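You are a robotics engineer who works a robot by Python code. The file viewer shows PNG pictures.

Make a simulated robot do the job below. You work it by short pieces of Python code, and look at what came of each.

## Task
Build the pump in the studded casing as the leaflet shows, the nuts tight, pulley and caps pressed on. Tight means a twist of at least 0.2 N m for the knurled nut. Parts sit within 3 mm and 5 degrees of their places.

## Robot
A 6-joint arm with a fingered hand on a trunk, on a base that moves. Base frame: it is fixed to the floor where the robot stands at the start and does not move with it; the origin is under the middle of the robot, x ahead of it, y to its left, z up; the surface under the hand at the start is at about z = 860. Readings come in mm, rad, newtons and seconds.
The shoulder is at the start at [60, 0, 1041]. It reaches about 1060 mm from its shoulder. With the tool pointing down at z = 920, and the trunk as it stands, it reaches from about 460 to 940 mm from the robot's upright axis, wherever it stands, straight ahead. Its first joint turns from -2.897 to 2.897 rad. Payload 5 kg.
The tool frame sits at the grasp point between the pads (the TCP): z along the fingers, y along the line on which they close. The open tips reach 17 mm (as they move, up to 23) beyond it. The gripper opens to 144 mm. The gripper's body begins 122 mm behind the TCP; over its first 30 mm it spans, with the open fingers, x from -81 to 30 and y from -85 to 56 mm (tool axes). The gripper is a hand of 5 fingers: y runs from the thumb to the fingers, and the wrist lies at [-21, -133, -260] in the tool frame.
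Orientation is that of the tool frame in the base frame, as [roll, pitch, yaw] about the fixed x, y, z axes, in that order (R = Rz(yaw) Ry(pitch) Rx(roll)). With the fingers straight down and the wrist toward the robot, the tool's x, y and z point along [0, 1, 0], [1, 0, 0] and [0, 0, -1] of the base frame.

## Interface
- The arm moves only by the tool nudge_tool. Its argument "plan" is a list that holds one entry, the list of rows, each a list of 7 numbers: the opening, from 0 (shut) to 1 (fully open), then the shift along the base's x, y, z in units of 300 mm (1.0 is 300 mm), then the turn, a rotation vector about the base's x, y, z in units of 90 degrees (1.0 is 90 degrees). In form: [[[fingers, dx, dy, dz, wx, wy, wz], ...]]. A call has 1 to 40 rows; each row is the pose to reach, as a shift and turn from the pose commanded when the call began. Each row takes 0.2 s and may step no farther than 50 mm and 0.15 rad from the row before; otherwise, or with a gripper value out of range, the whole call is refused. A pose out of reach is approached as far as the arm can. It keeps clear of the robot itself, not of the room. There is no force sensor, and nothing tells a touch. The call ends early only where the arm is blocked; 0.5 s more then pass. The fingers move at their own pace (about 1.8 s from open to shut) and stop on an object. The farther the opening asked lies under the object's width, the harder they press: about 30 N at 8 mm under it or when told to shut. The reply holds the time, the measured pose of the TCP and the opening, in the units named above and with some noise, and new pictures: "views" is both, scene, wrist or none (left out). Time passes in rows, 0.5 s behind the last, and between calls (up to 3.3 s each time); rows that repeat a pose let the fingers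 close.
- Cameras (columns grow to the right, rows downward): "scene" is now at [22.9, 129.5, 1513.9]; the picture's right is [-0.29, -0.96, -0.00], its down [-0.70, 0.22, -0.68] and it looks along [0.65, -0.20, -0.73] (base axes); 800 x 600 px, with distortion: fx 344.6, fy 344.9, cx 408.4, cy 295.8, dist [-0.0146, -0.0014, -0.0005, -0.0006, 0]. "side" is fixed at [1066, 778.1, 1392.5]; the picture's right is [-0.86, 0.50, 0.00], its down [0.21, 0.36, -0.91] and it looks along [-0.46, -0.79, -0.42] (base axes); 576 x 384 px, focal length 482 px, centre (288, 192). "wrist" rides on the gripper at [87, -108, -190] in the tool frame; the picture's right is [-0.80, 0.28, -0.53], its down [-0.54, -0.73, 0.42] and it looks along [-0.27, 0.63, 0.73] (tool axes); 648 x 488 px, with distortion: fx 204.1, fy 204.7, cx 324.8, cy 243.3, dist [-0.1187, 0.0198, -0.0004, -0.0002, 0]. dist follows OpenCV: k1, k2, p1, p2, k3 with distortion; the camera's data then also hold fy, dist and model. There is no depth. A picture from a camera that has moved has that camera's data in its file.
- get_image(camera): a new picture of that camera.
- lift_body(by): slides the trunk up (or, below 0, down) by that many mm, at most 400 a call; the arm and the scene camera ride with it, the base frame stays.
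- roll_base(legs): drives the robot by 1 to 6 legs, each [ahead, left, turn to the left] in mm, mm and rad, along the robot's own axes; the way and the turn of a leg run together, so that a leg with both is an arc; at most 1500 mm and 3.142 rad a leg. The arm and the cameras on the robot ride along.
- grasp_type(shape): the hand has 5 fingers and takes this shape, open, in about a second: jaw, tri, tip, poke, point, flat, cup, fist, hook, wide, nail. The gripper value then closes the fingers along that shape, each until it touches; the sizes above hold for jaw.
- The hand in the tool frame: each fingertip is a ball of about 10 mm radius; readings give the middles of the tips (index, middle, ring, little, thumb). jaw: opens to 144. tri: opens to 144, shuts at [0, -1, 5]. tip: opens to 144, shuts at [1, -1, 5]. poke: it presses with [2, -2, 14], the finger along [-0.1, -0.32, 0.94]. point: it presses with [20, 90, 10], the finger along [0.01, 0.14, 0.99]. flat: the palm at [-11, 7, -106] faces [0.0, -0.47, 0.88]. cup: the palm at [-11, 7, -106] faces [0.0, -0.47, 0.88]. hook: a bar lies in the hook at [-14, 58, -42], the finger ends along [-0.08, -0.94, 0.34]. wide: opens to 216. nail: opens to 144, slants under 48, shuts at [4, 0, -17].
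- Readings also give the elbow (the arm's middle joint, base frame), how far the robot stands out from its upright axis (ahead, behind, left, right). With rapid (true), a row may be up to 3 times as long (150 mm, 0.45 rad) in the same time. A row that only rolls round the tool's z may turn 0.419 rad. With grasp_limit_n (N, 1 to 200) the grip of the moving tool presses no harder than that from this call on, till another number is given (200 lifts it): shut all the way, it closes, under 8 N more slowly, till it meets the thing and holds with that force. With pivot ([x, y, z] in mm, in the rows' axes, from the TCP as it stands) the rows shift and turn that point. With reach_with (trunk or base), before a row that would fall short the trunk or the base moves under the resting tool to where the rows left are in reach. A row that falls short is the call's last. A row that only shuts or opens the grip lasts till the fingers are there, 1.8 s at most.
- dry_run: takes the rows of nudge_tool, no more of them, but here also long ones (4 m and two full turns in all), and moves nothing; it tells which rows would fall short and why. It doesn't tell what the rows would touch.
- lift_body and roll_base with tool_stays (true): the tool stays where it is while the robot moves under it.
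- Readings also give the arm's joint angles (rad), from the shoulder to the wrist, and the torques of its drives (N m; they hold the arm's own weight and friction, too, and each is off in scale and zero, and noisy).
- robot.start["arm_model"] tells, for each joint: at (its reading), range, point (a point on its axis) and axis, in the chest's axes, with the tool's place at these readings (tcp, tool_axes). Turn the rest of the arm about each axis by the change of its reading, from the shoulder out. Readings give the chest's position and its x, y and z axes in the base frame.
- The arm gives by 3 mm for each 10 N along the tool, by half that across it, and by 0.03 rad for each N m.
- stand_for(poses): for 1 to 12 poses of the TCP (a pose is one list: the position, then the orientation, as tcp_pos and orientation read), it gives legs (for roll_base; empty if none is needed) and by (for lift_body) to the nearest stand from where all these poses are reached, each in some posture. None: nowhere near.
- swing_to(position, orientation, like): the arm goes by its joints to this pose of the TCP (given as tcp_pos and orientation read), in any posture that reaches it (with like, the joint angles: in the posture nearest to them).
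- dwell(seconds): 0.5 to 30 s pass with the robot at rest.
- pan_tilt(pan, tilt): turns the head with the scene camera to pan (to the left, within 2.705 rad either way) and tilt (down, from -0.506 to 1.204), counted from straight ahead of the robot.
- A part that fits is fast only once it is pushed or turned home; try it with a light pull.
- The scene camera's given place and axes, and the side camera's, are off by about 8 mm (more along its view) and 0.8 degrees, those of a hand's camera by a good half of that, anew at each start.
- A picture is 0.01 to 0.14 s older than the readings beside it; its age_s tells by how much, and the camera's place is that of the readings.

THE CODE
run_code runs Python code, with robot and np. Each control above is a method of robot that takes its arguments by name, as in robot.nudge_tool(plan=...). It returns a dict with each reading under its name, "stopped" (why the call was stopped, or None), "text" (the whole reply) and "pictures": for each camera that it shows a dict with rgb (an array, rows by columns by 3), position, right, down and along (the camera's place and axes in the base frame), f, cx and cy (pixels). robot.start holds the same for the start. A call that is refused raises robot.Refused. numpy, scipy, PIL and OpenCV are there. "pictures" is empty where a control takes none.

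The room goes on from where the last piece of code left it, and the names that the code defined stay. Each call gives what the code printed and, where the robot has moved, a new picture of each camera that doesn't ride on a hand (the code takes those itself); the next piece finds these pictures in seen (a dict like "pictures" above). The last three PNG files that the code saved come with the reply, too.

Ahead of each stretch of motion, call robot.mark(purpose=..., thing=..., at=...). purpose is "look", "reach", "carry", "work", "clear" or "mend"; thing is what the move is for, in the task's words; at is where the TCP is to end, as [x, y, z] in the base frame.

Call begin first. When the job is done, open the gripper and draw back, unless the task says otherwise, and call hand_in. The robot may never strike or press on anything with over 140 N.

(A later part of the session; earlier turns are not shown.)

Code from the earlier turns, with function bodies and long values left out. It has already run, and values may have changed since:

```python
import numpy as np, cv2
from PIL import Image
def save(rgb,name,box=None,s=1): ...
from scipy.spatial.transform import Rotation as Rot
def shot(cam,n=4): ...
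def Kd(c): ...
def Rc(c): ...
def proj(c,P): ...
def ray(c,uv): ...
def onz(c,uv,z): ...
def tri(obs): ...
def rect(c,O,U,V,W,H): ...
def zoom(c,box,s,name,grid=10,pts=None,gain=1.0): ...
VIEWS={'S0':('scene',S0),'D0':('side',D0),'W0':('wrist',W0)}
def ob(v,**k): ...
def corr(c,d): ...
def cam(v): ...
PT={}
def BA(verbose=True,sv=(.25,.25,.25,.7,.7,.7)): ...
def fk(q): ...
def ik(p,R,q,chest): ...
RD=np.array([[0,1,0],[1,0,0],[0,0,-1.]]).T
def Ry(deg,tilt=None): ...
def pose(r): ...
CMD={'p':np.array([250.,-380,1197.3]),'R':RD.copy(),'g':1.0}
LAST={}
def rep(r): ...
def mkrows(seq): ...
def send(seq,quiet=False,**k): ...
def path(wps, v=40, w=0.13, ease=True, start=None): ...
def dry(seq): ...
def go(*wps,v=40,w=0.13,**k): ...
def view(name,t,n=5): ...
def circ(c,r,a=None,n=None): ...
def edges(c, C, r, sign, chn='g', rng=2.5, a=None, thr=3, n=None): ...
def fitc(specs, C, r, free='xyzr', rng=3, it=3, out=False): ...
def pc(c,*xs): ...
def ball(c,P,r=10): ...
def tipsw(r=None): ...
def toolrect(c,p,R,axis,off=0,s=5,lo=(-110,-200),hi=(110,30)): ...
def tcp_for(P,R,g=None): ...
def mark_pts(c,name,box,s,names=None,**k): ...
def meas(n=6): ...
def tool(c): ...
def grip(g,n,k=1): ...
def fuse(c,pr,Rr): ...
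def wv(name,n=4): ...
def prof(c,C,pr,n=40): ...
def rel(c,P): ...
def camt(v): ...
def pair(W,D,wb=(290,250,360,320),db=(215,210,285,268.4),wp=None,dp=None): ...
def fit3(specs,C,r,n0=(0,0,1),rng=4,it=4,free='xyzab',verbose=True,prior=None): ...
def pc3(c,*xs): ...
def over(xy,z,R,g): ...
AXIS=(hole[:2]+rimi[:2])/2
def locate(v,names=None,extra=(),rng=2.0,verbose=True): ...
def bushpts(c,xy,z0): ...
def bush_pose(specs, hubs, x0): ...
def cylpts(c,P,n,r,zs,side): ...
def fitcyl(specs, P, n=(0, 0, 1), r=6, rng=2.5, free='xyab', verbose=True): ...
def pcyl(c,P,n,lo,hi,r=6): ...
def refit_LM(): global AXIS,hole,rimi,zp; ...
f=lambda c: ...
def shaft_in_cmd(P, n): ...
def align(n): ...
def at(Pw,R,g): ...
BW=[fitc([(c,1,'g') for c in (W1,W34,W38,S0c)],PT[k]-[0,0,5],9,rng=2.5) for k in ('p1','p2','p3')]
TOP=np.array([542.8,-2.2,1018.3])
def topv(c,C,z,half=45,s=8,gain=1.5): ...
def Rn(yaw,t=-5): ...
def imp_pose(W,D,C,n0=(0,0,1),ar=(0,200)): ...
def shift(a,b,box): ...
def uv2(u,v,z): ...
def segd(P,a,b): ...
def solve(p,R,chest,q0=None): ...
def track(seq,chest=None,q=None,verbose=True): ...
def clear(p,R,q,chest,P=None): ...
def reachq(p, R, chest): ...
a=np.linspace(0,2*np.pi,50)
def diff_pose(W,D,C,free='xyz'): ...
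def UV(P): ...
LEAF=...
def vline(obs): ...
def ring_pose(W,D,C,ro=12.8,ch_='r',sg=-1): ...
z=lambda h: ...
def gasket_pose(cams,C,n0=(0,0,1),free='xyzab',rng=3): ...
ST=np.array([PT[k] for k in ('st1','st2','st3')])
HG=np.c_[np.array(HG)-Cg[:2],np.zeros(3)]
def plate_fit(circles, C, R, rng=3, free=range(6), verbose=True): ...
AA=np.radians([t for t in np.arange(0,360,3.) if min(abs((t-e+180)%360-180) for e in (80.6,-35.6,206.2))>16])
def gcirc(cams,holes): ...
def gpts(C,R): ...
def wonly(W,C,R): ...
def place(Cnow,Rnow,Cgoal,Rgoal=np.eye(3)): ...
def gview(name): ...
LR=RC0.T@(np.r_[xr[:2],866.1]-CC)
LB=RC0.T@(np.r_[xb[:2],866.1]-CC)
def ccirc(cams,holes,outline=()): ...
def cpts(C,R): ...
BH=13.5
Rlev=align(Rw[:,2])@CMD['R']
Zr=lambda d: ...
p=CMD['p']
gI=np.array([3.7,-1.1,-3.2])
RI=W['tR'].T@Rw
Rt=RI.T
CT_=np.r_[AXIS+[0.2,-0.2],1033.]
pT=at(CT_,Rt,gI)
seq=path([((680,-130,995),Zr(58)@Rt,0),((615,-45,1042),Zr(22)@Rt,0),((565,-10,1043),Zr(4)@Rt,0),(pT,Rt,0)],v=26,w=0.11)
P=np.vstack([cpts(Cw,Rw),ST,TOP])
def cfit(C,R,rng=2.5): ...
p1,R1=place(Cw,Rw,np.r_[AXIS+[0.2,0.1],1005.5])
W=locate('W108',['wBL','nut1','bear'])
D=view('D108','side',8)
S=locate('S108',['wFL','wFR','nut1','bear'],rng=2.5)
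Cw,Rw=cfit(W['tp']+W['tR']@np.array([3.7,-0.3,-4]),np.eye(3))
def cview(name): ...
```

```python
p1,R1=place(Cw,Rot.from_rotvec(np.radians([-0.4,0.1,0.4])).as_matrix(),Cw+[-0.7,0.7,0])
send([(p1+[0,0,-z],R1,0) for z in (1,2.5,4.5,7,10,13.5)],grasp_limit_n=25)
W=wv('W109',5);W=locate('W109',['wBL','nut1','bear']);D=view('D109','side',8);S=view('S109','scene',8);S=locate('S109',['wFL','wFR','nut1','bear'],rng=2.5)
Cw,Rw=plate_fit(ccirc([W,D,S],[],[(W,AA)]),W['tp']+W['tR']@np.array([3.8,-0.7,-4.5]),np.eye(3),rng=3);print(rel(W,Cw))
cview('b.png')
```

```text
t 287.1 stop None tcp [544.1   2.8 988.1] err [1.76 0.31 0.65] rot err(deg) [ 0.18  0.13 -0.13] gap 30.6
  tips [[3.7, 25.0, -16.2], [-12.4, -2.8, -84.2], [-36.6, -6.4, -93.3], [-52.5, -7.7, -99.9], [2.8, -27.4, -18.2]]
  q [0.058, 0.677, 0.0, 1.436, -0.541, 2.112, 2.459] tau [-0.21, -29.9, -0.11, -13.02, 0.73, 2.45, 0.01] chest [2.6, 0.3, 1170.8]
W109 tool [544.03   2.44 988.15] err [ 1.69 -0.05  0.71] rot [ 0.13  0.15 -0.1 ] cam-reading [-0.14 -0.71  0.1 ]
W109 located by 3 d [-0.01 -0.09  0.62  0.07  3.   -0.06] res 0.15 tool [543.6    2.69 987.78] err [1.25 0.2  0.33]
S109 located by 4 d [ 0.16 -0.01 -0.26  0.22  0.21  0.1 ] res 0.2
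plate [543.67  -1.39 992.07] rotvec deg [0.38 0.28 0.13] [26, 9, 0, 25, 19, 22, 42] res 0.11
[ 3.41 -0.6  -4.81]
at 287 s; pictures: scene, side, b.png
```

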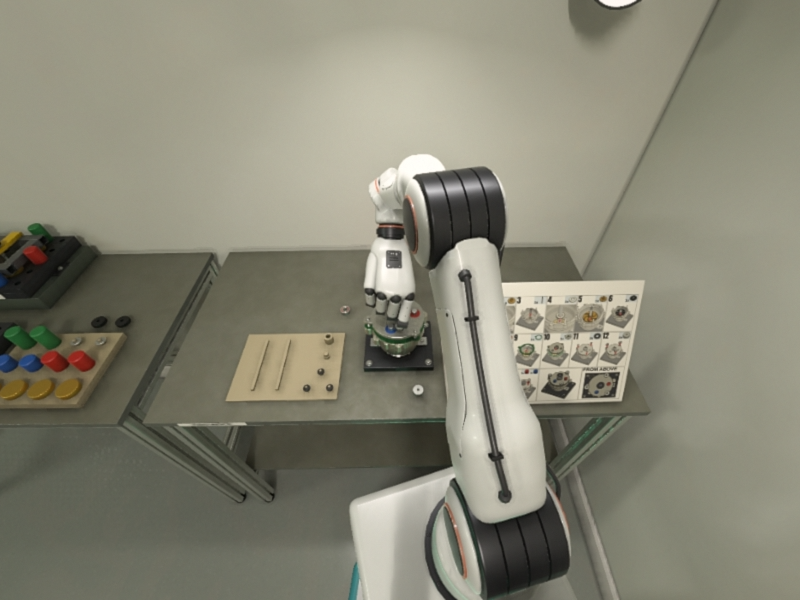

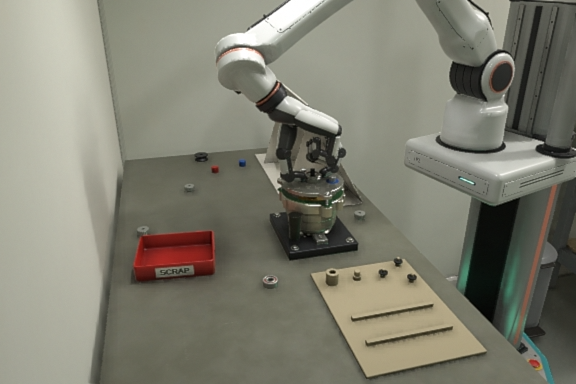

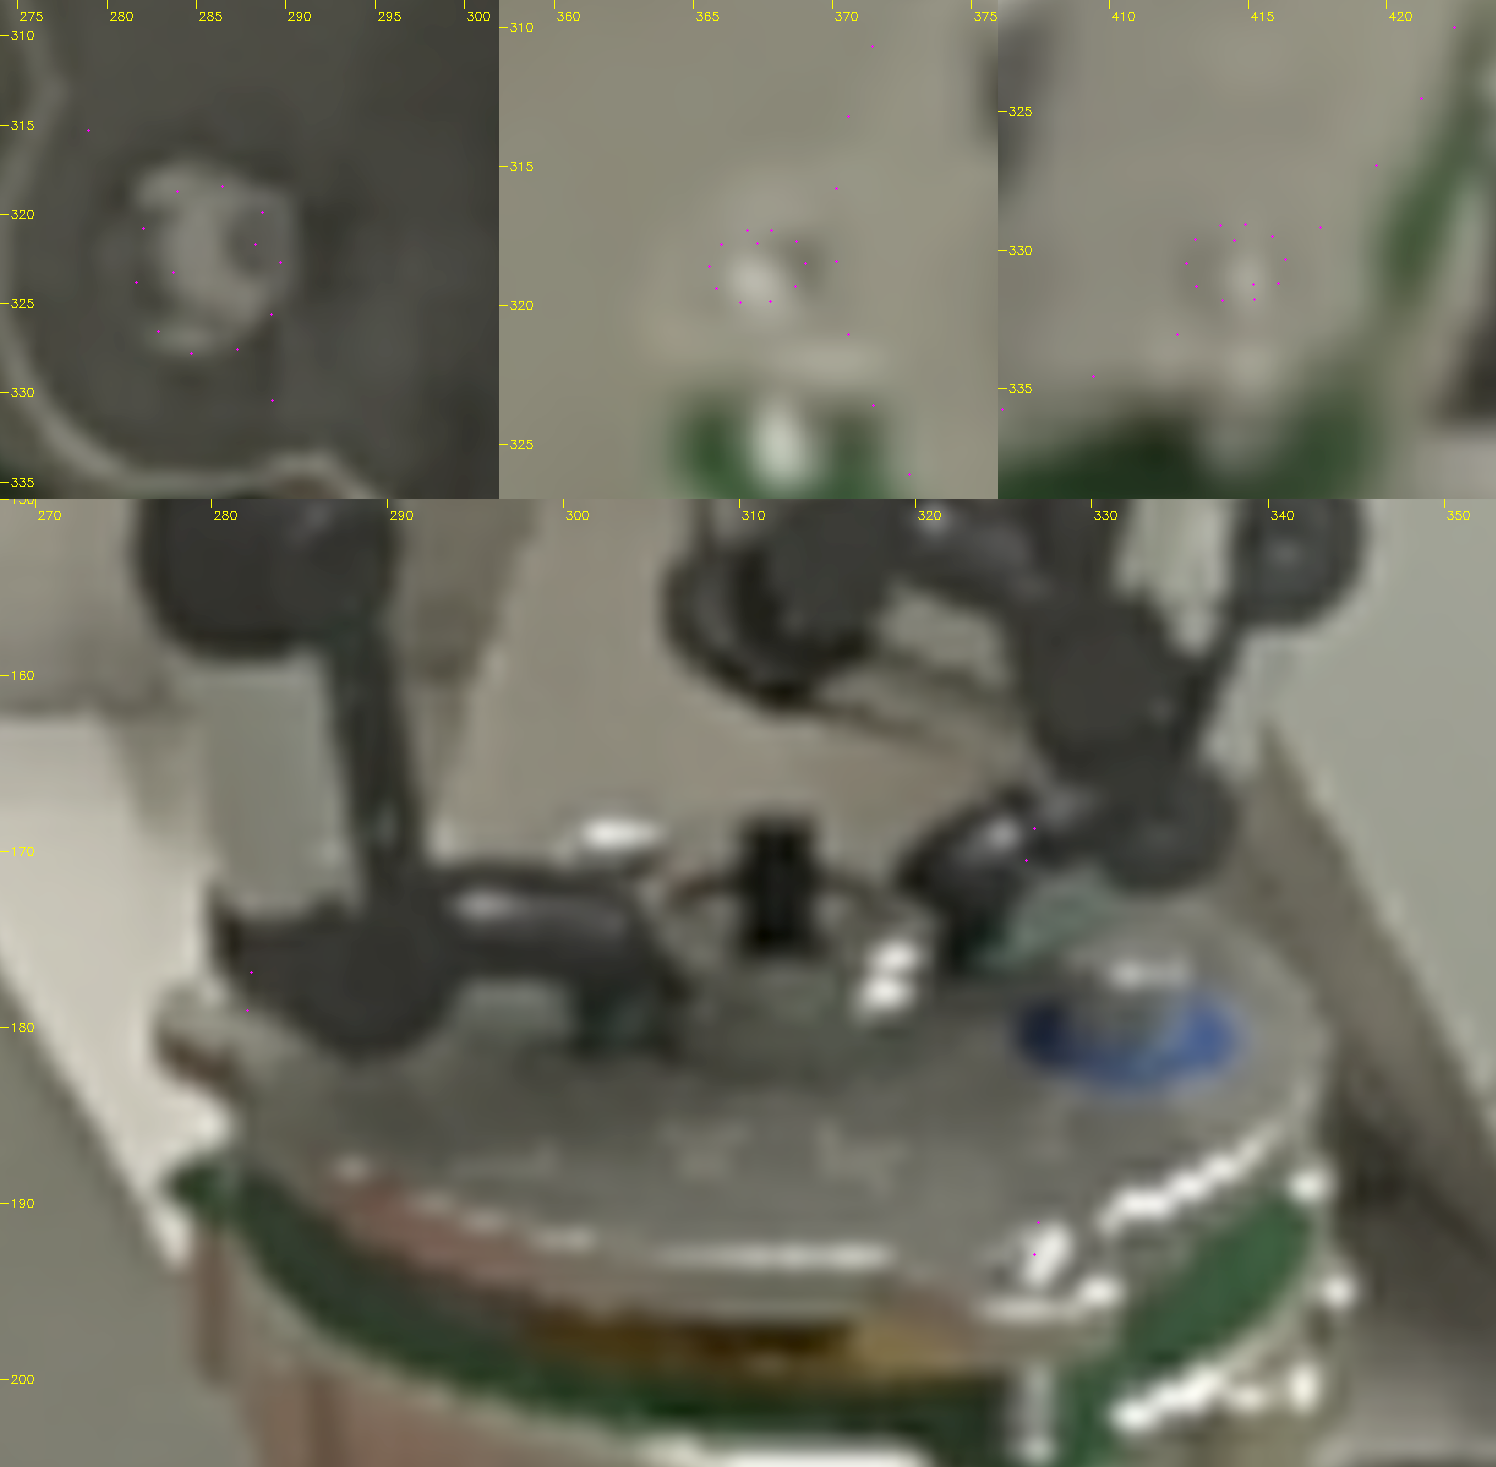

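```python
p1=CMD['p']+[-0.7,0,0];R1=CMD['R']
send([(p1+[0,0,-z],R1,0) for z in (4,9,13.5,16.5,18.5)],grasp_limit_n=25)
robot.mark(purpose='clear',thing='cover',at=[float(p1[0]),float(p1[1]),1030.])
send([(p1+[0,0,-17],R1,0.31),(p1+[0,0,-10],R1,0.31),(p1+[0,0,5],R1,0.3)])
W=wv('W110',5);W=locate('W110',['wBL','nut1','bear']);D=view('D110','side',8);S=view('S110','scene',8);S=locate('S110',['wFL','wFR','nut1','bear'],rng=2.5)
Cw,Rw=plate_fit(ccirc([W,D,S],[],[(W,AA)]),np.r_[AXIS,975.5],np.eye(3),rng=3);print(np.degrees(Rw[:2,2]))
P=np.vstack([cpts(Cw,Rw),ST])
Image.fromarray(pair(W,D,(255,215,385,345),(265,145,355,220),proj(W,P),proj(D,ST))).save('c.png')
```

```text
t 288.6 stop None tcp [542.6   4.2 980.8] err [ 0.96  1.71 11.85] rot err(deg) [-2.17 -0.65  0.2 ] gap 16.7
  tips [[4.8, 11.5, -22.3], [-12.4, -2.8, -84.2], [-35.1, -6.2, -93.2], [-54.7, -8.6, -100.1], [4.1, -19.3, -19.1]]
  q [0.04, 0.679, 0.0, 1.45, -0.536, 2.063, 2.513] tau [1.36, -16.92, 0.04, -7.06, 0.22, -0.86, -0.59] chest [0.9, 0.7, 1171.6]
t 289.7 stop None tcp [542.1   3.6 993.1] err [0.46 1.11 0.65] rot err(deg) [-0.01  0.05 -0.14] gap 39.1
  tips [[1.7, 31.8, -17.1], [-13.7, -5.2, -66.8], [-35.4, -10.4, -78.5], [-51.1, -11.8, -88.1], [2.2, -33.9, -16.0]]
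  q [0.056, 0.667, 0.0, 1.44, -0.546, 2.119, 2.459] tau [-0.34, -27.54, -0.09, -12.25, 0.71, 2.22, 0.06] chest [1.6, 0.4, 1171.8]
W110 tool [542.15   1.82 993.35] err [ 0.51 -0.67  0.9 ] rot [-0.05  0.09 -0.15] cam-reading [ 0.1  -3.55  0.49]
W110 located by 3 d [ 0.86  0.19  0.08  0.07  0.08 -1.13] res 0.11 tool [542.16   2.6  993.77] err [0.51 0.11 1.32]
S110 located by 4 d [ 0.1   0.03 -0.02  0.1   0.27  0.14] res 0.2
plate [544.3   -1.82 976.81] rotvec deg [-0.57  0.68  0.14] [26, 11, 0, 29, 25, 25, 62] res 0.11
[0.68 0.57]
at 290 s; pictures: scene, side, c.png
```

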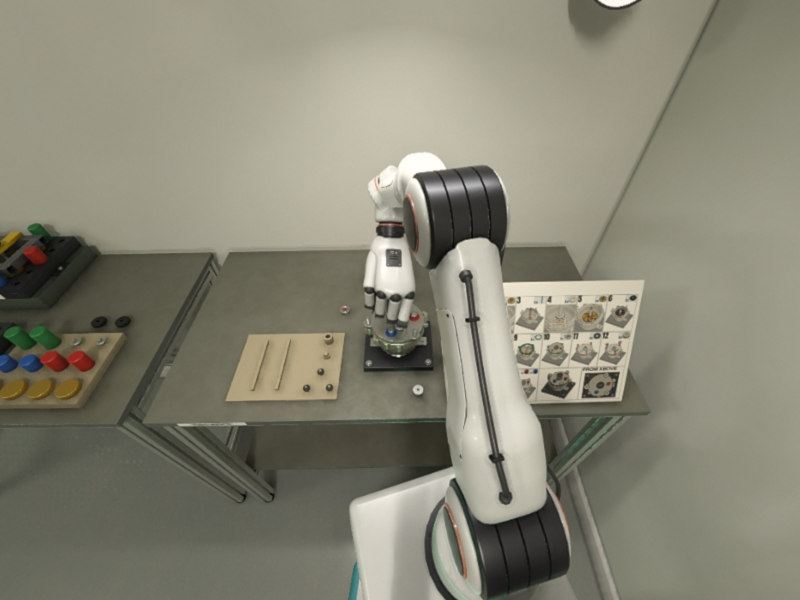

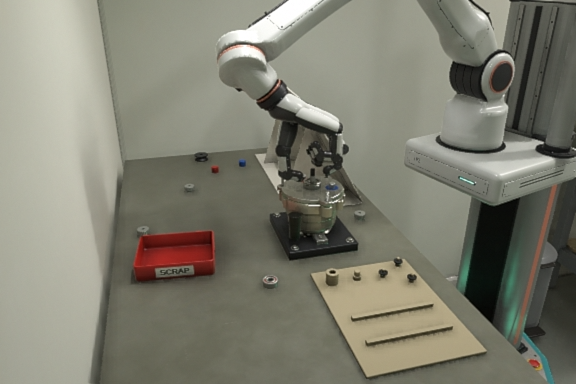

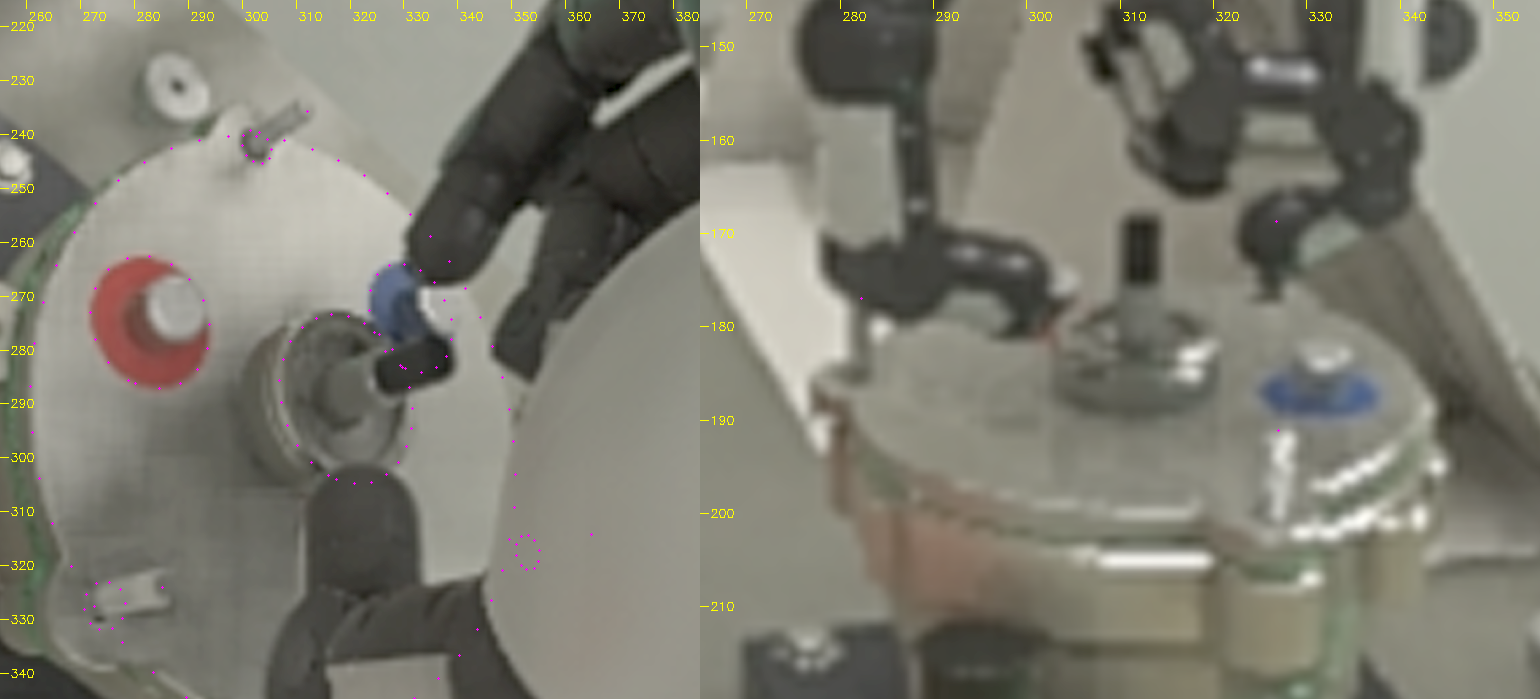

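```python
def handcaps(w=25.):
    h=(w+13.5)/2
    return [((3,-2-h,-17),(3,-2-h-29,-22),10.5),((3,-2-h-29,-22),(0,-2-h*.6-42,-68),13),((0,-2-h*.6-42,-68),(-3,-52,-122),21),
            ((3,-2+h,-15),(5,-2+h+22,-20),9.5),((5,-2+h+22,-20),(9,h*.7+46,-47),10.5),((9,h*.7+46,-47),(14,47,-97),12),
            ((-12,48,-102),(-12,38,-55),12),((-12,38,-55),(-12,5,-56),11),((-12,5,-56),(-12,-3,-83),10),
            ((-37,46,-103),(-35,30,-62),12),((-35,30,-62),(-35,0,-68),10),((-62,38,-110),(-57,20,-75),11),((-57,20,-75),(-52,-4,-80),10),
            ((14,42,-103),(-2,-55,-158),20),((-22,42,-106),(-22,-55,-160),22),((-62,34,-112),(-42,-55,-160),20),
            ((-21,-60,-165),(-21,-90,-204),34),((87,-108,-190),(95,-125,-210),22),((0,-88,-198),(80,-110,-200),8)]
def drawcaps(c,tp,tR,caps,box,s):
    im=zoom(c,box,s,None,gain=1.4,grid=20)
    for A,B,r in caps:
        for t in np.linspace(0,1,3):
            P=tp+tR@(np.array(A)*(1-t)+np.array(B)*t);u=proj(c,P);f=Kd(c)[0][0,0];rr=r*f/((P-c['position'])@c['along'])
            cv2.circle(im,(int((u[0]-box[0])*s),int((u[1]-box[1])*s)),int(rr*s),(255,0,255),1)
    return im
o=[]
for d,w_,wd,box in (('D83','W83',25,(265,45,410,190)),('D107','W107',38,(225,45,370,190)),('S107','W107',38,(340,185,485,330))):
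    c=cam(w_);o.append(drawcaps(cam(d),c['tp'],c['tR'],handcaps(wd),box,4.5))
Image.fromarray(np.hstack(o)).save('a.png')
```

```text
at 290 s; pictures: a.png
```

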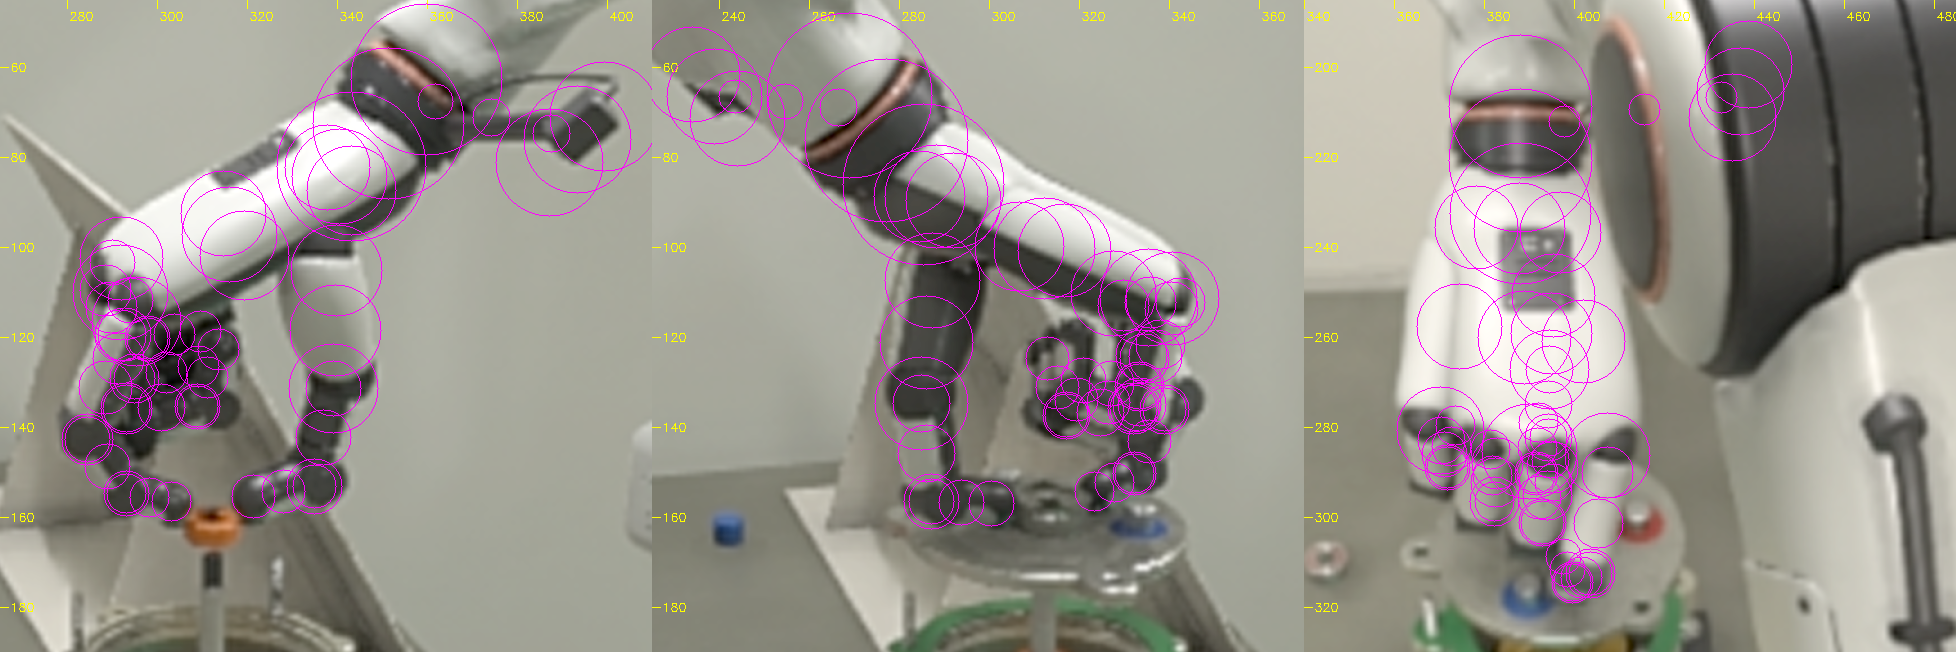

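```python
_hc=handcaps
def handcaps(w=25.,_hc=_hc):
    c=_hc(w);c[9]=((-41,46,-103),(-39,30,-62),12);c[11]=((-70,36,-110),(-67,20,-75),11);c[12]=((-67,20,-75),(-57,-4,-80),10);c[15]=((-66,34,-112),(-50,-55,-160),20);return c
def cyl(c,r,z0,z1,n=16):
    t=np.linspace(0,2*np.pi,n,endpoint=False);return np.array([[c[0]+rr*np.cos(u),c[1]+rr*np.sin(u),z] for u in t for z,rr in [(z,r) for z in np.arange(z0,z1+.1,max((z1-z0)/6,1))]+[(z1,r/2)]])
COV=np.r_[AXIS+[0.8,0],976.5]
PORT={'red':COV+LR,'blue':COV+LB}
OB={'leaf':LEAF,'shaft':cyl(AXIS,6,990,1018),'boss':cyl(COV,19.5,977,990,32),'ports':np.vstack([cyl(PORT[k],6.2,977,987.5) for k in PORT])}
def hclear(p,R,w,obs,q=None,chest=None):
    caps=[(p+R@np.array(A,float),p+R@np.array(B,float),r) for A,B,r in handcaps(w)]
    if q is not None:
        pts=fk(q)[2]+chest;caps+=[(pts[3],pts[4],58),(pts[4],pts[5],42),(pts[5],pts[5]+1e-3,62),(pts[5],pts[6],42)]
    return {k:round(min(segd(P,A,B)-r for A,B,r in caps)) for k,P in obs.items()}
ch=np.array(LAST['chest position'])
for i in range(3):
    print('stud',i+1,ST[i])
    obs=dict(OB);obs['nuts']=np.vstack([cyl(ST[j],12.5,979,992) for j in range(3) if j!=i])
    for yaw in range(60,-230,-15):
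        R=Rn(yaw,-3);p=over(ST[i],974,R,np.array([3.5,-2,-16]));q,e=reachq(p,R,ch)
        if e>1:
            print('  ',yaw,'--',hclear(p,R,25,obs));continue
        print('  ',yaw,'q',q[[3,4,5,6]].round(2),hclear(p,R,25,obs,q,ch),'open',min(hclear(p,R,38,obs).values()))
```

```text
stud 1 [554.78  69.44 996.28]
   60 q [ 2.1   0.8   0.9  -2.22] {'leaf': 48, 'shaft': 7, 'boss': -1, 'ports': 4, 'nuts': 45} open -4
   45 q [ 2.21  1.01  0.67 -2.07] {'leaf': 57, 'shaft': 18, 'boss': 11, 'ports': -2, 'nuts': 46} open -7
   30 q [ 2.3   1.24  0.43 -1.92] {'leaf': 74, 'shaft': 31, 'boss': 23, 'ports': 4, 'nuts': 52} open 0
   15 q [ 2.37  1.54  0.18 -1.81] {'leaf': 90, 'shaft': 31, 'boss': 35, 'ports': 14, 'nuts': 55} open 14
   0 -- {'leaf': 100, 'shaft': 26, 'boss': 41, 'ports': 27, 'nuts': 55}
   -15 q [ 2.38 -1.52  0.36  1.73] {'leaf': 104, 'shaft': 22, 'boss': 38, 'ports': 39, 'nuts': 56} open 22
   -30 q [ 2.32 -1.41  0.62  1.76] {'leaf': 98, 'shaft': 16, 'boss': 36, 'ports': 45, 'nuts': 59} open 16
   -45 q [ 2.24 -1.31  0.85  1.8 ] {'leaf': 92, 'shaft': 12, 'boss': 30, 'ports': 46, 'nuts': 54} open 12
   -60 q [ 2.13 -1.22  1.07  1.84] {'leaf': 95, 'shaft': 16, 'boss': 20, 'ports': 41, 'nuts': 45} open 16
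   -75 q [ 2.   -1.15  1.28  1.88] {'leaf': 104, 'shaft': 16, 'boss': 10, 'ports': 39, 'nuts': 41} open 7
   -90 q [ 1.88 -1.09  1.47  1.93] {'leaf': 120, 'shaft': 4, 'boss': 4, 'ports': 31, 'nuts': 45} open -1
   -105 q [ 1.75 -1.04  1.65  1.98] {'leaf': 124, 'shaft': -3, 'boss': 3, 'ports': 21, 'nuts': 54} open -6
   -120 q [ 1.62 -0.99  1.82  2.04] {'leaf': 122, 'shaft': 4, 'boss': 7, 'ports': 13, 'nuts': 46} open 3
   -135 q [ 1.52 -0.94  1.96  2.12] {'leaf': 123, 'shaft': 19, 'boss': 15, 'ports': 9, 'nuts': 45} open 3
   -150 q [ 1.43 -2.61  4.21  0.48] {'leaf': 128, 'shaft': 34, 'boss': 25, 'ports': 11, 'nuts': 51} open 7
   -165 q [ 1.37 -2.44  4.15  0.69] {'leaf': 137, 'shaft': 48, 'boss': 36, 'ports': 19, 'nuts': 61} open 17
   -180 q [ 1.35 -2.3   4.14  0.87] {'leaf': 145, 'shaft': 57, 'boss': 43, 'ports': 29, 'nuts': 75} open 29
   -195 q [ 1.36 -2.21  4.19  1.01] {'leaf': 148, 'shaft': 57, 'boss': 43, 'ports': 39, 'nuts': 71} open 41
   -210 q [ 1.41 -2.14  4.29  1.12] {'leaf': 112, 'shaft': 52, 'boss': 38, 'ports': 47, 'nuts': 59} open 38
   -225 q [ 1.49 -0.13  1.85 -3.12] {'leaf': 77, 'shaft': 41, 'boss': 27, 'ports': 51, 'nuts': 49} open 28
stud 2 [594.68 -38.6  996.28]
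   60 q [ 1.88  0.62  1.09 -2.3 ] {'leaf': 22, 'shaft': 50, 'boss': 36, 'ports': 29, 'nuts': 67} open 22
   45 q [ 2.01  0.81  0.86 -2.14] {'leaf': 32, 'shaft': 47, 'boss': 33, 'ports': 18, 'nuts': 61} open 19
   30 q [ 2.12  1.01  0.63 -1.97] {'leaf': 16, 'shaft': 42, 'boss': 28, 'ports': 6, 'nuts': 49} open 6
   15 q [ 2.21  1.22  0.38 -1.8 ] {'leaf': 12, 'shaft': 31, 'boss': 18, 'ports': -5, 'nuts': 40} open -6
   0 q [ 2.27  1.42  0.12 -1.6 ] {'leaf': 22, 'shaft': 19, 'boss': 5, 'ports': -7, 'nuts': 35} open -7
   -15 -- {'leaf': 25, 'shaft': 6, 'boss': -6, 'ports': 1, 'nuts': 35}
   -30 q [ 2.26 -1.44  0.41  1.66] {'leaf': 35, 'shaft': -6, 'boss': -8, 'ports': 13, 'nuts': 41} open -10
   -45 q [ 2.2  -1.35  0.66  1.71] {'leaf': 42, 'shaft': -6, 'boss': -9, 'ports': 25, 'nuts': 49} open -9
   -60 q [ 2.11 -1.27  0.9   1.75] {'leaf': 43, 'shaft': 6, 'boss': -5, 'ports': 33, 'nuts': 42} open -6
   -75 q [ 1.99 -1.2   1.13  1.8 ] {'leaf': 38, 'shaft': 17, 'boss': 7, 'ports': 38, 'nuts': 41} open 8
   -90 q [ 1.86 -1.14  1.34  1.84] {'leaf': 37, 'shaft': 30, 'boss': 20, 'ports': 41, 'nuts': 46} open 21
   -105 q [ 1.72 -1.1   1.55  1.88] {'leaf': 46, 'shaft': 24, 'boss': 29, 'ports': 36, 'nuts': 52} open 24
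   -120 q [ 1.58 -1.06  1.74  1.93] {'leaf': 62, 'shaft': 21, 'boss': 34, 'ports': 30, 'nuts': 52} open 21
   -135 q [ 1.45 -1.02  1.92  1.98] {'leaf': 67, 'shaft': 17, 'boss': 33, 'ports': 21, 'nuts': 52} open 17
   -150 q [ 1.33 -0.99  2.08  2.06] {'leaf': 74, 'shaft': 10, 'boss': 28, 'ports': 11, 'nuts': 56} open 10
   -165 q [ 1.24 -2.51  4.08  0.57] {'leaf': 72, 'shaft': 9, 'boss': 21, 'ports': 4, 'nuts': 45} open 1
   -180 q [ 1.18 -2.33  4.01  0.8 ] {'leaf': 74, 'shaft': 12, 'boss': 11, 'ports': 2, 'nuts': 38} open -1
   -195 q [ 1.16 -2.2   4.01  0.99] {'leaf': 80, 'shaft': 9, 'boss': 2, 'ports': 6, 'nuts': 36} open -1
   -210 q [ 1.18 -2.12  4.09  1.13] {'leaf': 88, 'shaft': -4, 'boss': -3, 'ports': 16, 'nuts': 42} open -5
   -225 q [ 1.25 -2.07  4.22  1.22] {'leaf': 98, 'shaft': -8, 'boss': -4, 'ports': 26, 'nuts': 52} open -10
stud 3 [486.85 -28.7  996.35]
   60 q [ 2.22  0.67  1.05 -2.44] {'leaf': -13, 'shaft': 10, 'boss': 10, 'ports': 3, 'nuts': 46} open -13
   45 q [ 2.33  0.87  0.86 -2.29] {'leaf': -17, 'shaft': 8, 'boss': 1, 'ports': 8, 'nuts': 45} open -17
   30 q [ 2.44  1.09  0.65 -2.14] {'leaf': -9, 'shaft': -5, 'boss': -4, 'ports': 17, 'nuts': 51} open -9
   15 q [ 2.52  1.35  0.41 -2.  ] {'leaf': -8, 'shaft': -8, 'boss': -3, 'ports': 15, 'nuts': 45} open -9
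   0 q [ 2.58  1.79  0.15 -2.01] {'leaf': -7, 'shaft': 5, 'boss': 2, 'ports': 6, 'nuts': 38} open -7
   -15 -- {'leaf': -13, 'shaft': 20, 'boss': 11, 'ports': 1, 'nuts': 36}
   -30 q [ 2.57 -1.55  0.43  1.8 ] {'leaf': -13, 'shaft': 34, 'boss': 21, 'ports': 3, 'nuts': 42} open -13
   -45 q [ 2.51 -1.42  0.69  1.84] {'leaf': -5, 'shaft': 43, 'boss': 30, 'ports': 11, 'nuts': 52} open -5
   -60 q [ 2.42 -1.31  0.91  1.89] {'leaf': 1, 'shaft': 49, 'boss': 36, 'ports': 21, 'nuts': 65} open 1
   -75 q [ 2.31 -1.21  1.11  1.93] {'leaf': 5, 'shaft': 45, 'boss': 33, 'ports': 18, 'nuts': 71} open 5
   -90 q [ 2.2  -1.13  1.29  1.98] {'leaf': 12, 'shaft': 40, 'boss': 27, 'ports': 5, 'nuts': 59} open 5
   -105 q [ 2.08 -1.05  1.45  2.04] {'leaf': 14, 'shaft': 29, 'boss': 17, 'ports': -5, 'nuts': 50} open -7
   -120 q [ 1.97 -0.98  1.6   2.1 ] {'leaf': 4, 'shaft': 17, 'boss': 4, 'ports': -6, 'nuts': 45} open -7
   -135 q [ 1.86 -0.91  1.74  2.17] {'leaf': 7, 'shaft': 4, 'boss': -7, 'ports': 3, 'nuts': 46} open -9
   -150 q [ 1.78 -0.84  1.84  2.25] {'leaf': 19, 'shaft': -8, 'boss': -8, 'ports': 15, 'nuts': 49} open -11
   -165 q [ 1.71 -2.65  4.36  0.46] {'leaf': 33, 'shaft': -6, 'boss': -9, 'ports': 10, 'nuts': 40} open -9
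   -180 q [ 1.67 -2.51  4.33  0.63] {'leaf': 44, 'shaft': 6, 'boss': -4, 'ports': -1, 'nuts': 35} open -5
   -195 q [ 1.66 -2.39  4.33  0.78] {'leaf': 50, 'shaft': 17, 'boss': 8, 'ports': -7, 'nuts': 35} open -7
   -210 q [ 1.68 -2.29  4.38  0.91] {'leaf': 47, 'shaft': 29, 'boss': 21, 'ports': -4, 'nuts': 41} open -4
   -225 q [ 1.72 -2.21  4.47  1.01] {'leaf': 27, 'shaft': 23, 'boss': 29, 'ports': 8, 'nuts': 51} open 9
at 290 s; pictures: none, as the robot has not moved
```

```python
print(BW)
def bestviews(P,n=6,side=False):
    o=[]
    for k in VIEWS:
        if k[0]!='W': continue
        c=cam(k);d=np.array(P)-c['position']
        if d@c['along']<0.35*np.linalg.norm(d): continue
        u=proj(c,P)
        if not(12<u[0]<636 and 12<u[1]<476): continue
        if 310<u[0] and 200<u[1]<360: continue
        s=np.linalg.norm(proj(c,np.array(P)+np.cross(d,[0,0,1])/np.linalg.norm(np.cross(d,[0,0,1])))-u)
        o.append((round(s,2),round(np.degrees(np.arcsin(-d[2]/np.linalg.norm(d)))),k))
    o.sort(reverse=True);return o
rows=[]
for P in (np.r_[BW[1][:2],874.],PT['nut1']-[0,0,6],PT['nut3']-[0,0,6]):
    b=bestviews(P);print(b[:14]);lo=sorted([x for x in b if x[0]>0.55],key=lambda x:x[1])[:2];r=[]
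    for s_,el,k in b[:2]+lo:
        c=cam(k);u=proj(c,P);h=22*s_;im=zoom(c,(u[0]-h,u[1]-h,u[0]+h,u[1]+h),200/h,None,grid=0,gain=1.5)[:399,:399].copy();cv2.putText(im,f'{k} {el}',(5,20),0,0.7,(255,255,0),2);r.append(im)
    rows.append(np.hstack(r))
Image.fromarray(np.vstack(rows)).save('b.png')
```

```text
[array([483.28, 248.98, 874.54,   9.28]), array([519.25, 210.06, 873.74,   9.28]), array([468.04, 194.81, 874.75,   9.28])]
[(np.float64(1.5), 69, 'W98'), (np.float64(1.44), 69, 'W97'), (np.float64(1.33), 70, 'W96'), (np.float64(1.32), 72, 'W20'), (np.float64(1.31), 72, 'W21'), (np.float64(1.29), 68, 'W89'), (np.float64(1.28), 68, 'W88'), (np.float64(1.26), 68, 'W87'), (np.float64(1.24), 68, 'W86'), (np.float64(1.23), 75, 'W79'), (np.float64(1.23), 74, 'W72'), (np.float64(1.21), 73, 'W19'), (np.float64(1.18), 69, 'W85'), (np.float64(1.17), 70, 'W95')]
[(np.float64(1.03), 82, 'W37'), (np.float64(0.99), 62, 'W89'), (np.float64(0.98), 62, 'W88'), (np.float64(0.97), 82, 'W36'), (np.float64(0.97), 62, 'W87'), (np.float64(0.96), 63, 'W86'), (np.float64(0.96), 28, 'W4'), (np.float64(0.93), 64, 'W85'), (np.float64(0.92), 84, 'W35'), (np.float64(0.92), 67, 'W63'), (np.float64(0.92), 67, 'W62'), (np.float64(0.86), 66, 'W84'), (np.float64(0.85), 68, 'W61'), (np.float64(0.84), 32, 'W3')]
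[(np.float64(1.39), 74, 'W68'), (np.float64(1.39), 74, 'W67'), (np.float64(1.28), 76, 'W69'), (np.float64(1.16), 66, 'W75'), (np.float64(1.16), 66, 'W74'), (np.float64(1.08), 76, 'W66'), (np.float64(1.07), 68, 'W76'), (np.float64(1.04), 69, 'W73'), (np.float64(0.81), 16, 'W43'), (np.float64(0.75), 17, 'W42'), (np.float64(0.75), 17, 'W40'), (np.float64(0.7), 18, 'W44'), (np.float64(0.69), 18, 'W39'), (np.float64(0.66), 19, 'W41')]
at 290 s; pictures: b.png
```

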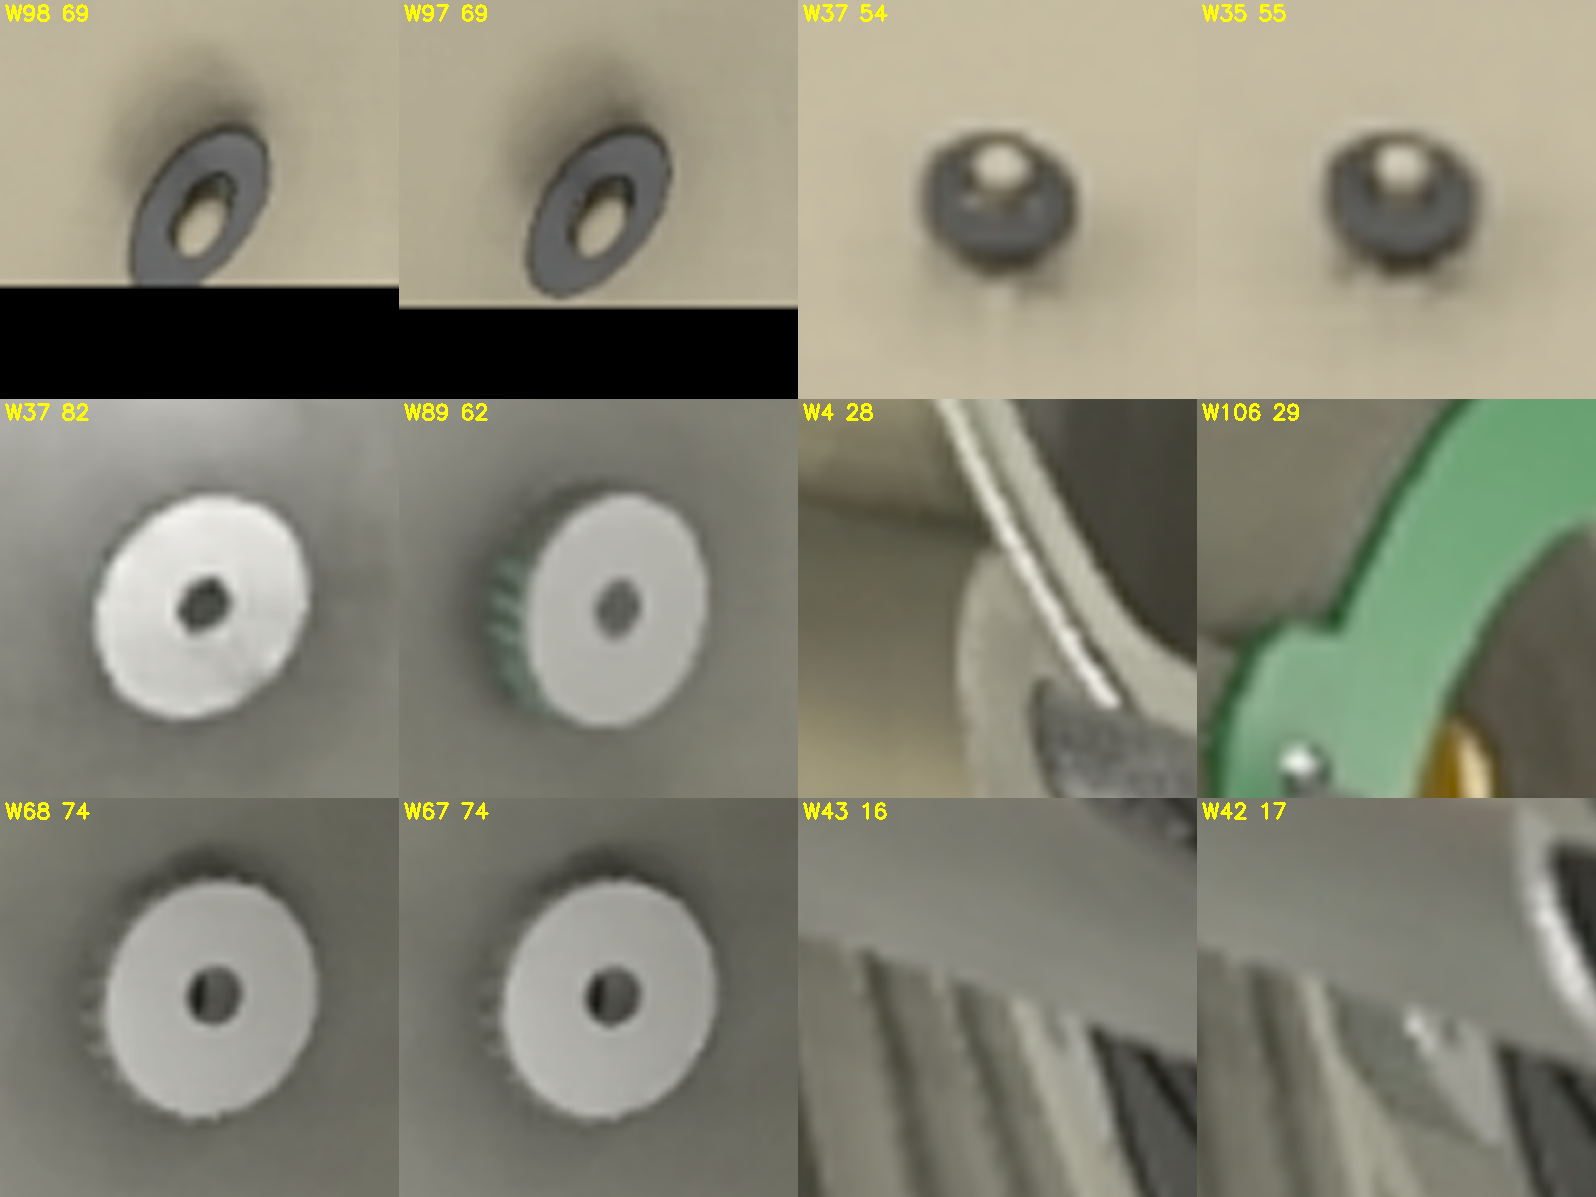

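```python
Rw_=Rn(-192,-3.5);gW=np.array([3.8,-2.3,-8.7])
B=BW[2][:3].copy();B[2]=874.6
pg=at(B,Rw_,gW);print(pg)
p=CMD['p']
seq=path([((p[0],p[1]+1,1028),None,0.28),((520,70,1035),Rw_,0.24),((476,180,950),Rw_,0.2),(pg+[0,0,40],Rw_,0.2),(pg+[0,0,24],Rw_,0.2)],v=38)
track(seq+[(pg,Rw_,0.2)])
robot.mark(purpose='reach',thing='black washer',at=[float(x) for x in pg])
send(seq)
W=wv('W111',5);D=view('D111','side',8);S=view('S111','scene',6);S=locate('S111',['wFL','wFR','nut1','bear'],rng=2.5)
x=fitc([(W,1,'g',(0,360)),(D,1,'g',(0,360))],B,9.3,free='xyz',rng=2.5);print(rel(W,x[:3]))
x=fitc([(W,1,'g',(0,360))],B,9.3,free='xy',rng=2.5);print(rel(W,x[:3]))
P=circ(x[:3],9.3,a[::2])
Image.fromarray(pair(W,D,(285,265,345,325),(370,235,430,285),proj(W,P),proj(D,P))).save('c.png')
zoom(S,(355,290,440,370),10,'a.png',gain=1.2);None
```

```text
[466.07 199.12 866.06]
rows 12 worst clearance (73, 'hand', 0) max joint step 0.12 q end [-0.33  0.79  0.    1.61 -0.16  1.66  3.  ]
t 292.4 stop None tcp [466.4 200.2 890.8] err [0.33 1.08 0.74] rot err(deg) [-0.31  0.21  0.13] gap 29.1
  tips [[2.5, 25.0, -16.1], [-11.9, -5.9, -67.5], [-35.4, -10.4, -78.5], [-51.1, -11.8, -88.1], [3.1, -26.2, -18.1]]
  q [-0.328, 0.745, 0.0, 1.606, -0.188, 1.723, 2.993] tau [-1.03, -27.28, 0.17, -10.06, 0.99, 2.34, 0.02] chest [2.3, 1.5, 1170.9]
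W111 tool [466.41 199.27 891.42] err [0.34 0.16 1.36] rot [-0.33  0.19  0.09] cam-reading [ 0.02 -1.85  1.24]
S111 located by 2 d [ 0.06 -0.07 -8.64  1.46  1.93  0.05] res 0.18
circle [467.49 194.77 874.44   9.3 ] n [64, 90] res 0.3
[ 4.08 -3.06 16.85]
circle [467.42 194.91 874.6    9.3 ] n [63] res 0.22
[ 3.96 -2.95 16.69]
at 292 s; pictures: scene, side, c.png, a.png
```

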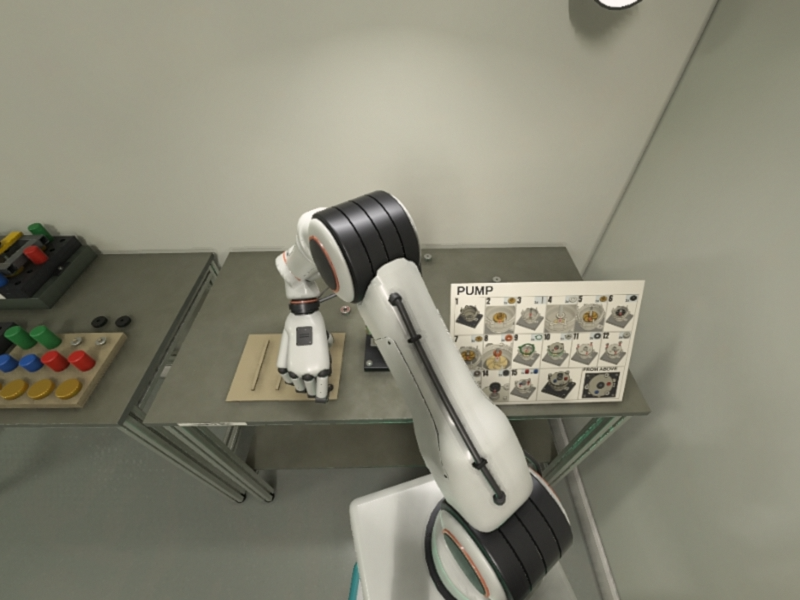

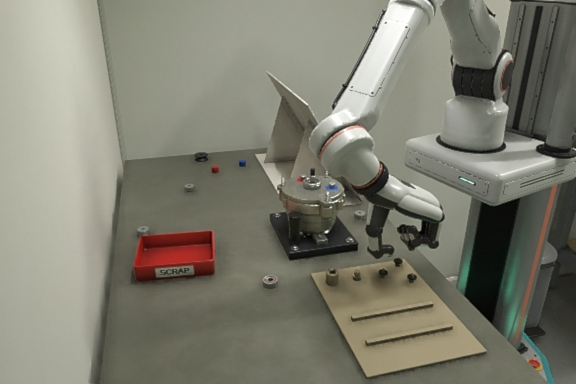

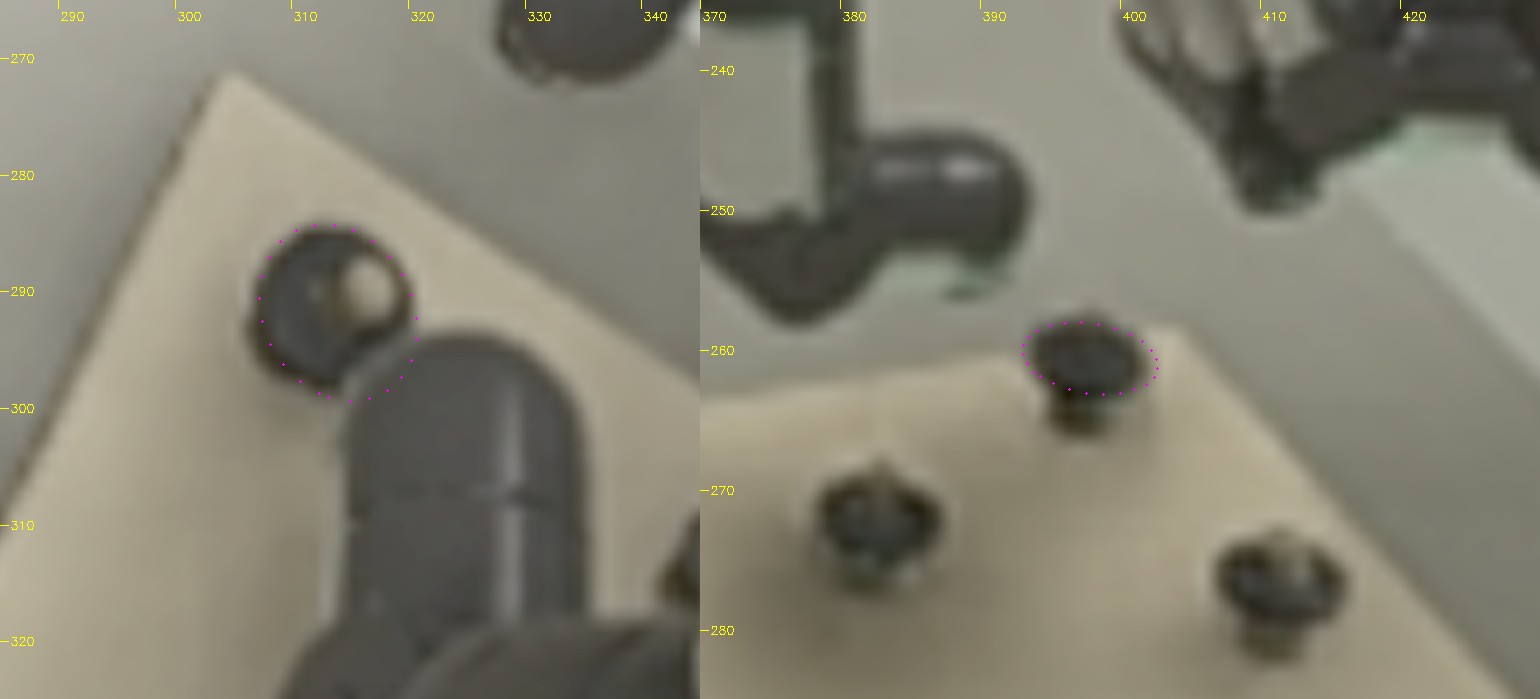

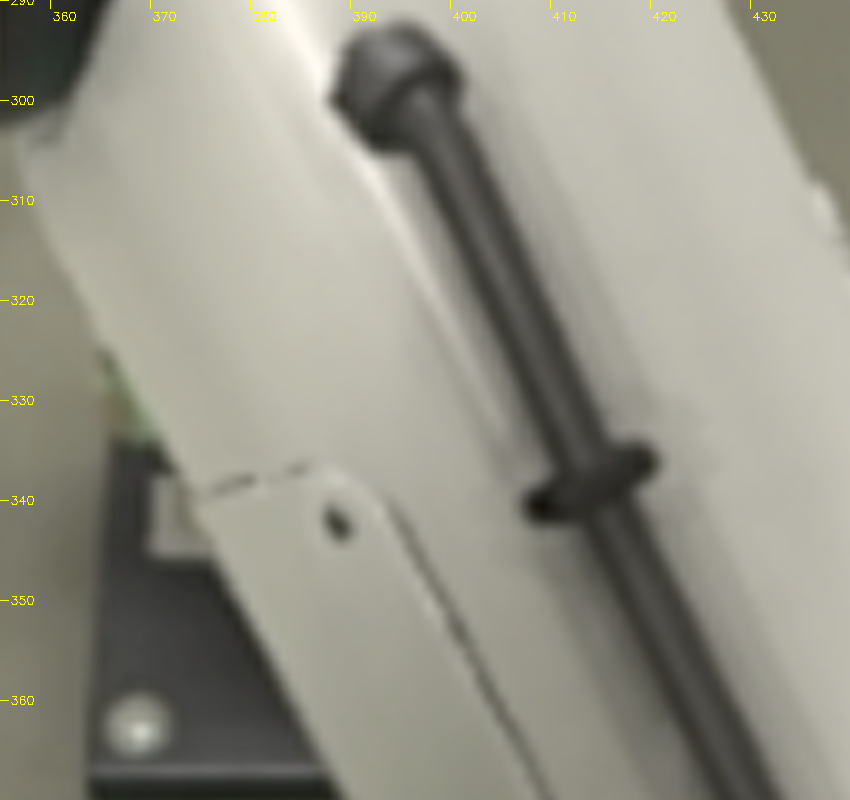

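```python
Rw_=Rn(-186,-3.5)
Bw=np.array([467.45,194.85,874.6])
pg=at(Bw,Rw_,np.array([3.6,-1.8,-8.7]))-(W['tp']-CMD['p'])*0.7;print(pg)
go((pg+[0,0,9],Rw_,0.2),(pg,Rw_,0.19),v=10)
W=wv('W112',5);D=view('D112','side',8)
x=fitc([(W,1,'g',(0,360))],Bw,9.1,free='xy',rng=2.5);print(rel(W,x[:3]))
P=circ(x[:3],9.1,a[::2])
Image.fromarray(pair(W,D,(295,255,355,315),(375,240,425,281.7),proj(W,P),proj(D,P))).save('b.png')
```

```text
[465.27 198.56 865.07]
t 294.3 stop None tcp [464. 198. 866.] err [-1.27 -0.56  0.93] rot err(deg) [ 0.1   0.36 -0.08] gap 28.6
  tips [[4.2, 23.8, -16.2], [-11.9, -5.9, -67.5], [-35.4, -10.4, -78.5], [-51.1, -11.8, -88.1], [3.4, -25.1, -18.3]]
  q [-0.349, 0.799, 0.0, 1.587, -0.222, 1.703, 2.932] tau [-0.12, -27.7, 0.18, -9.7, 0.87, 2.45, -0.04] chest [2.4, 1.5, 1170.8]
W112 tool [464.78 197.6  865.36] err [-0.5  -0.97  0.29] rot [ 0.15  0.3  -0.1 ] cam-reading [ 1.55 -0.8  -1.28]
circle [467.08 193.37 874.6    9.1 ] n [79] res 0.3
[ 3.94 -2.12 -9.41]
at 294 s; pictures: scene, side, b.png
```

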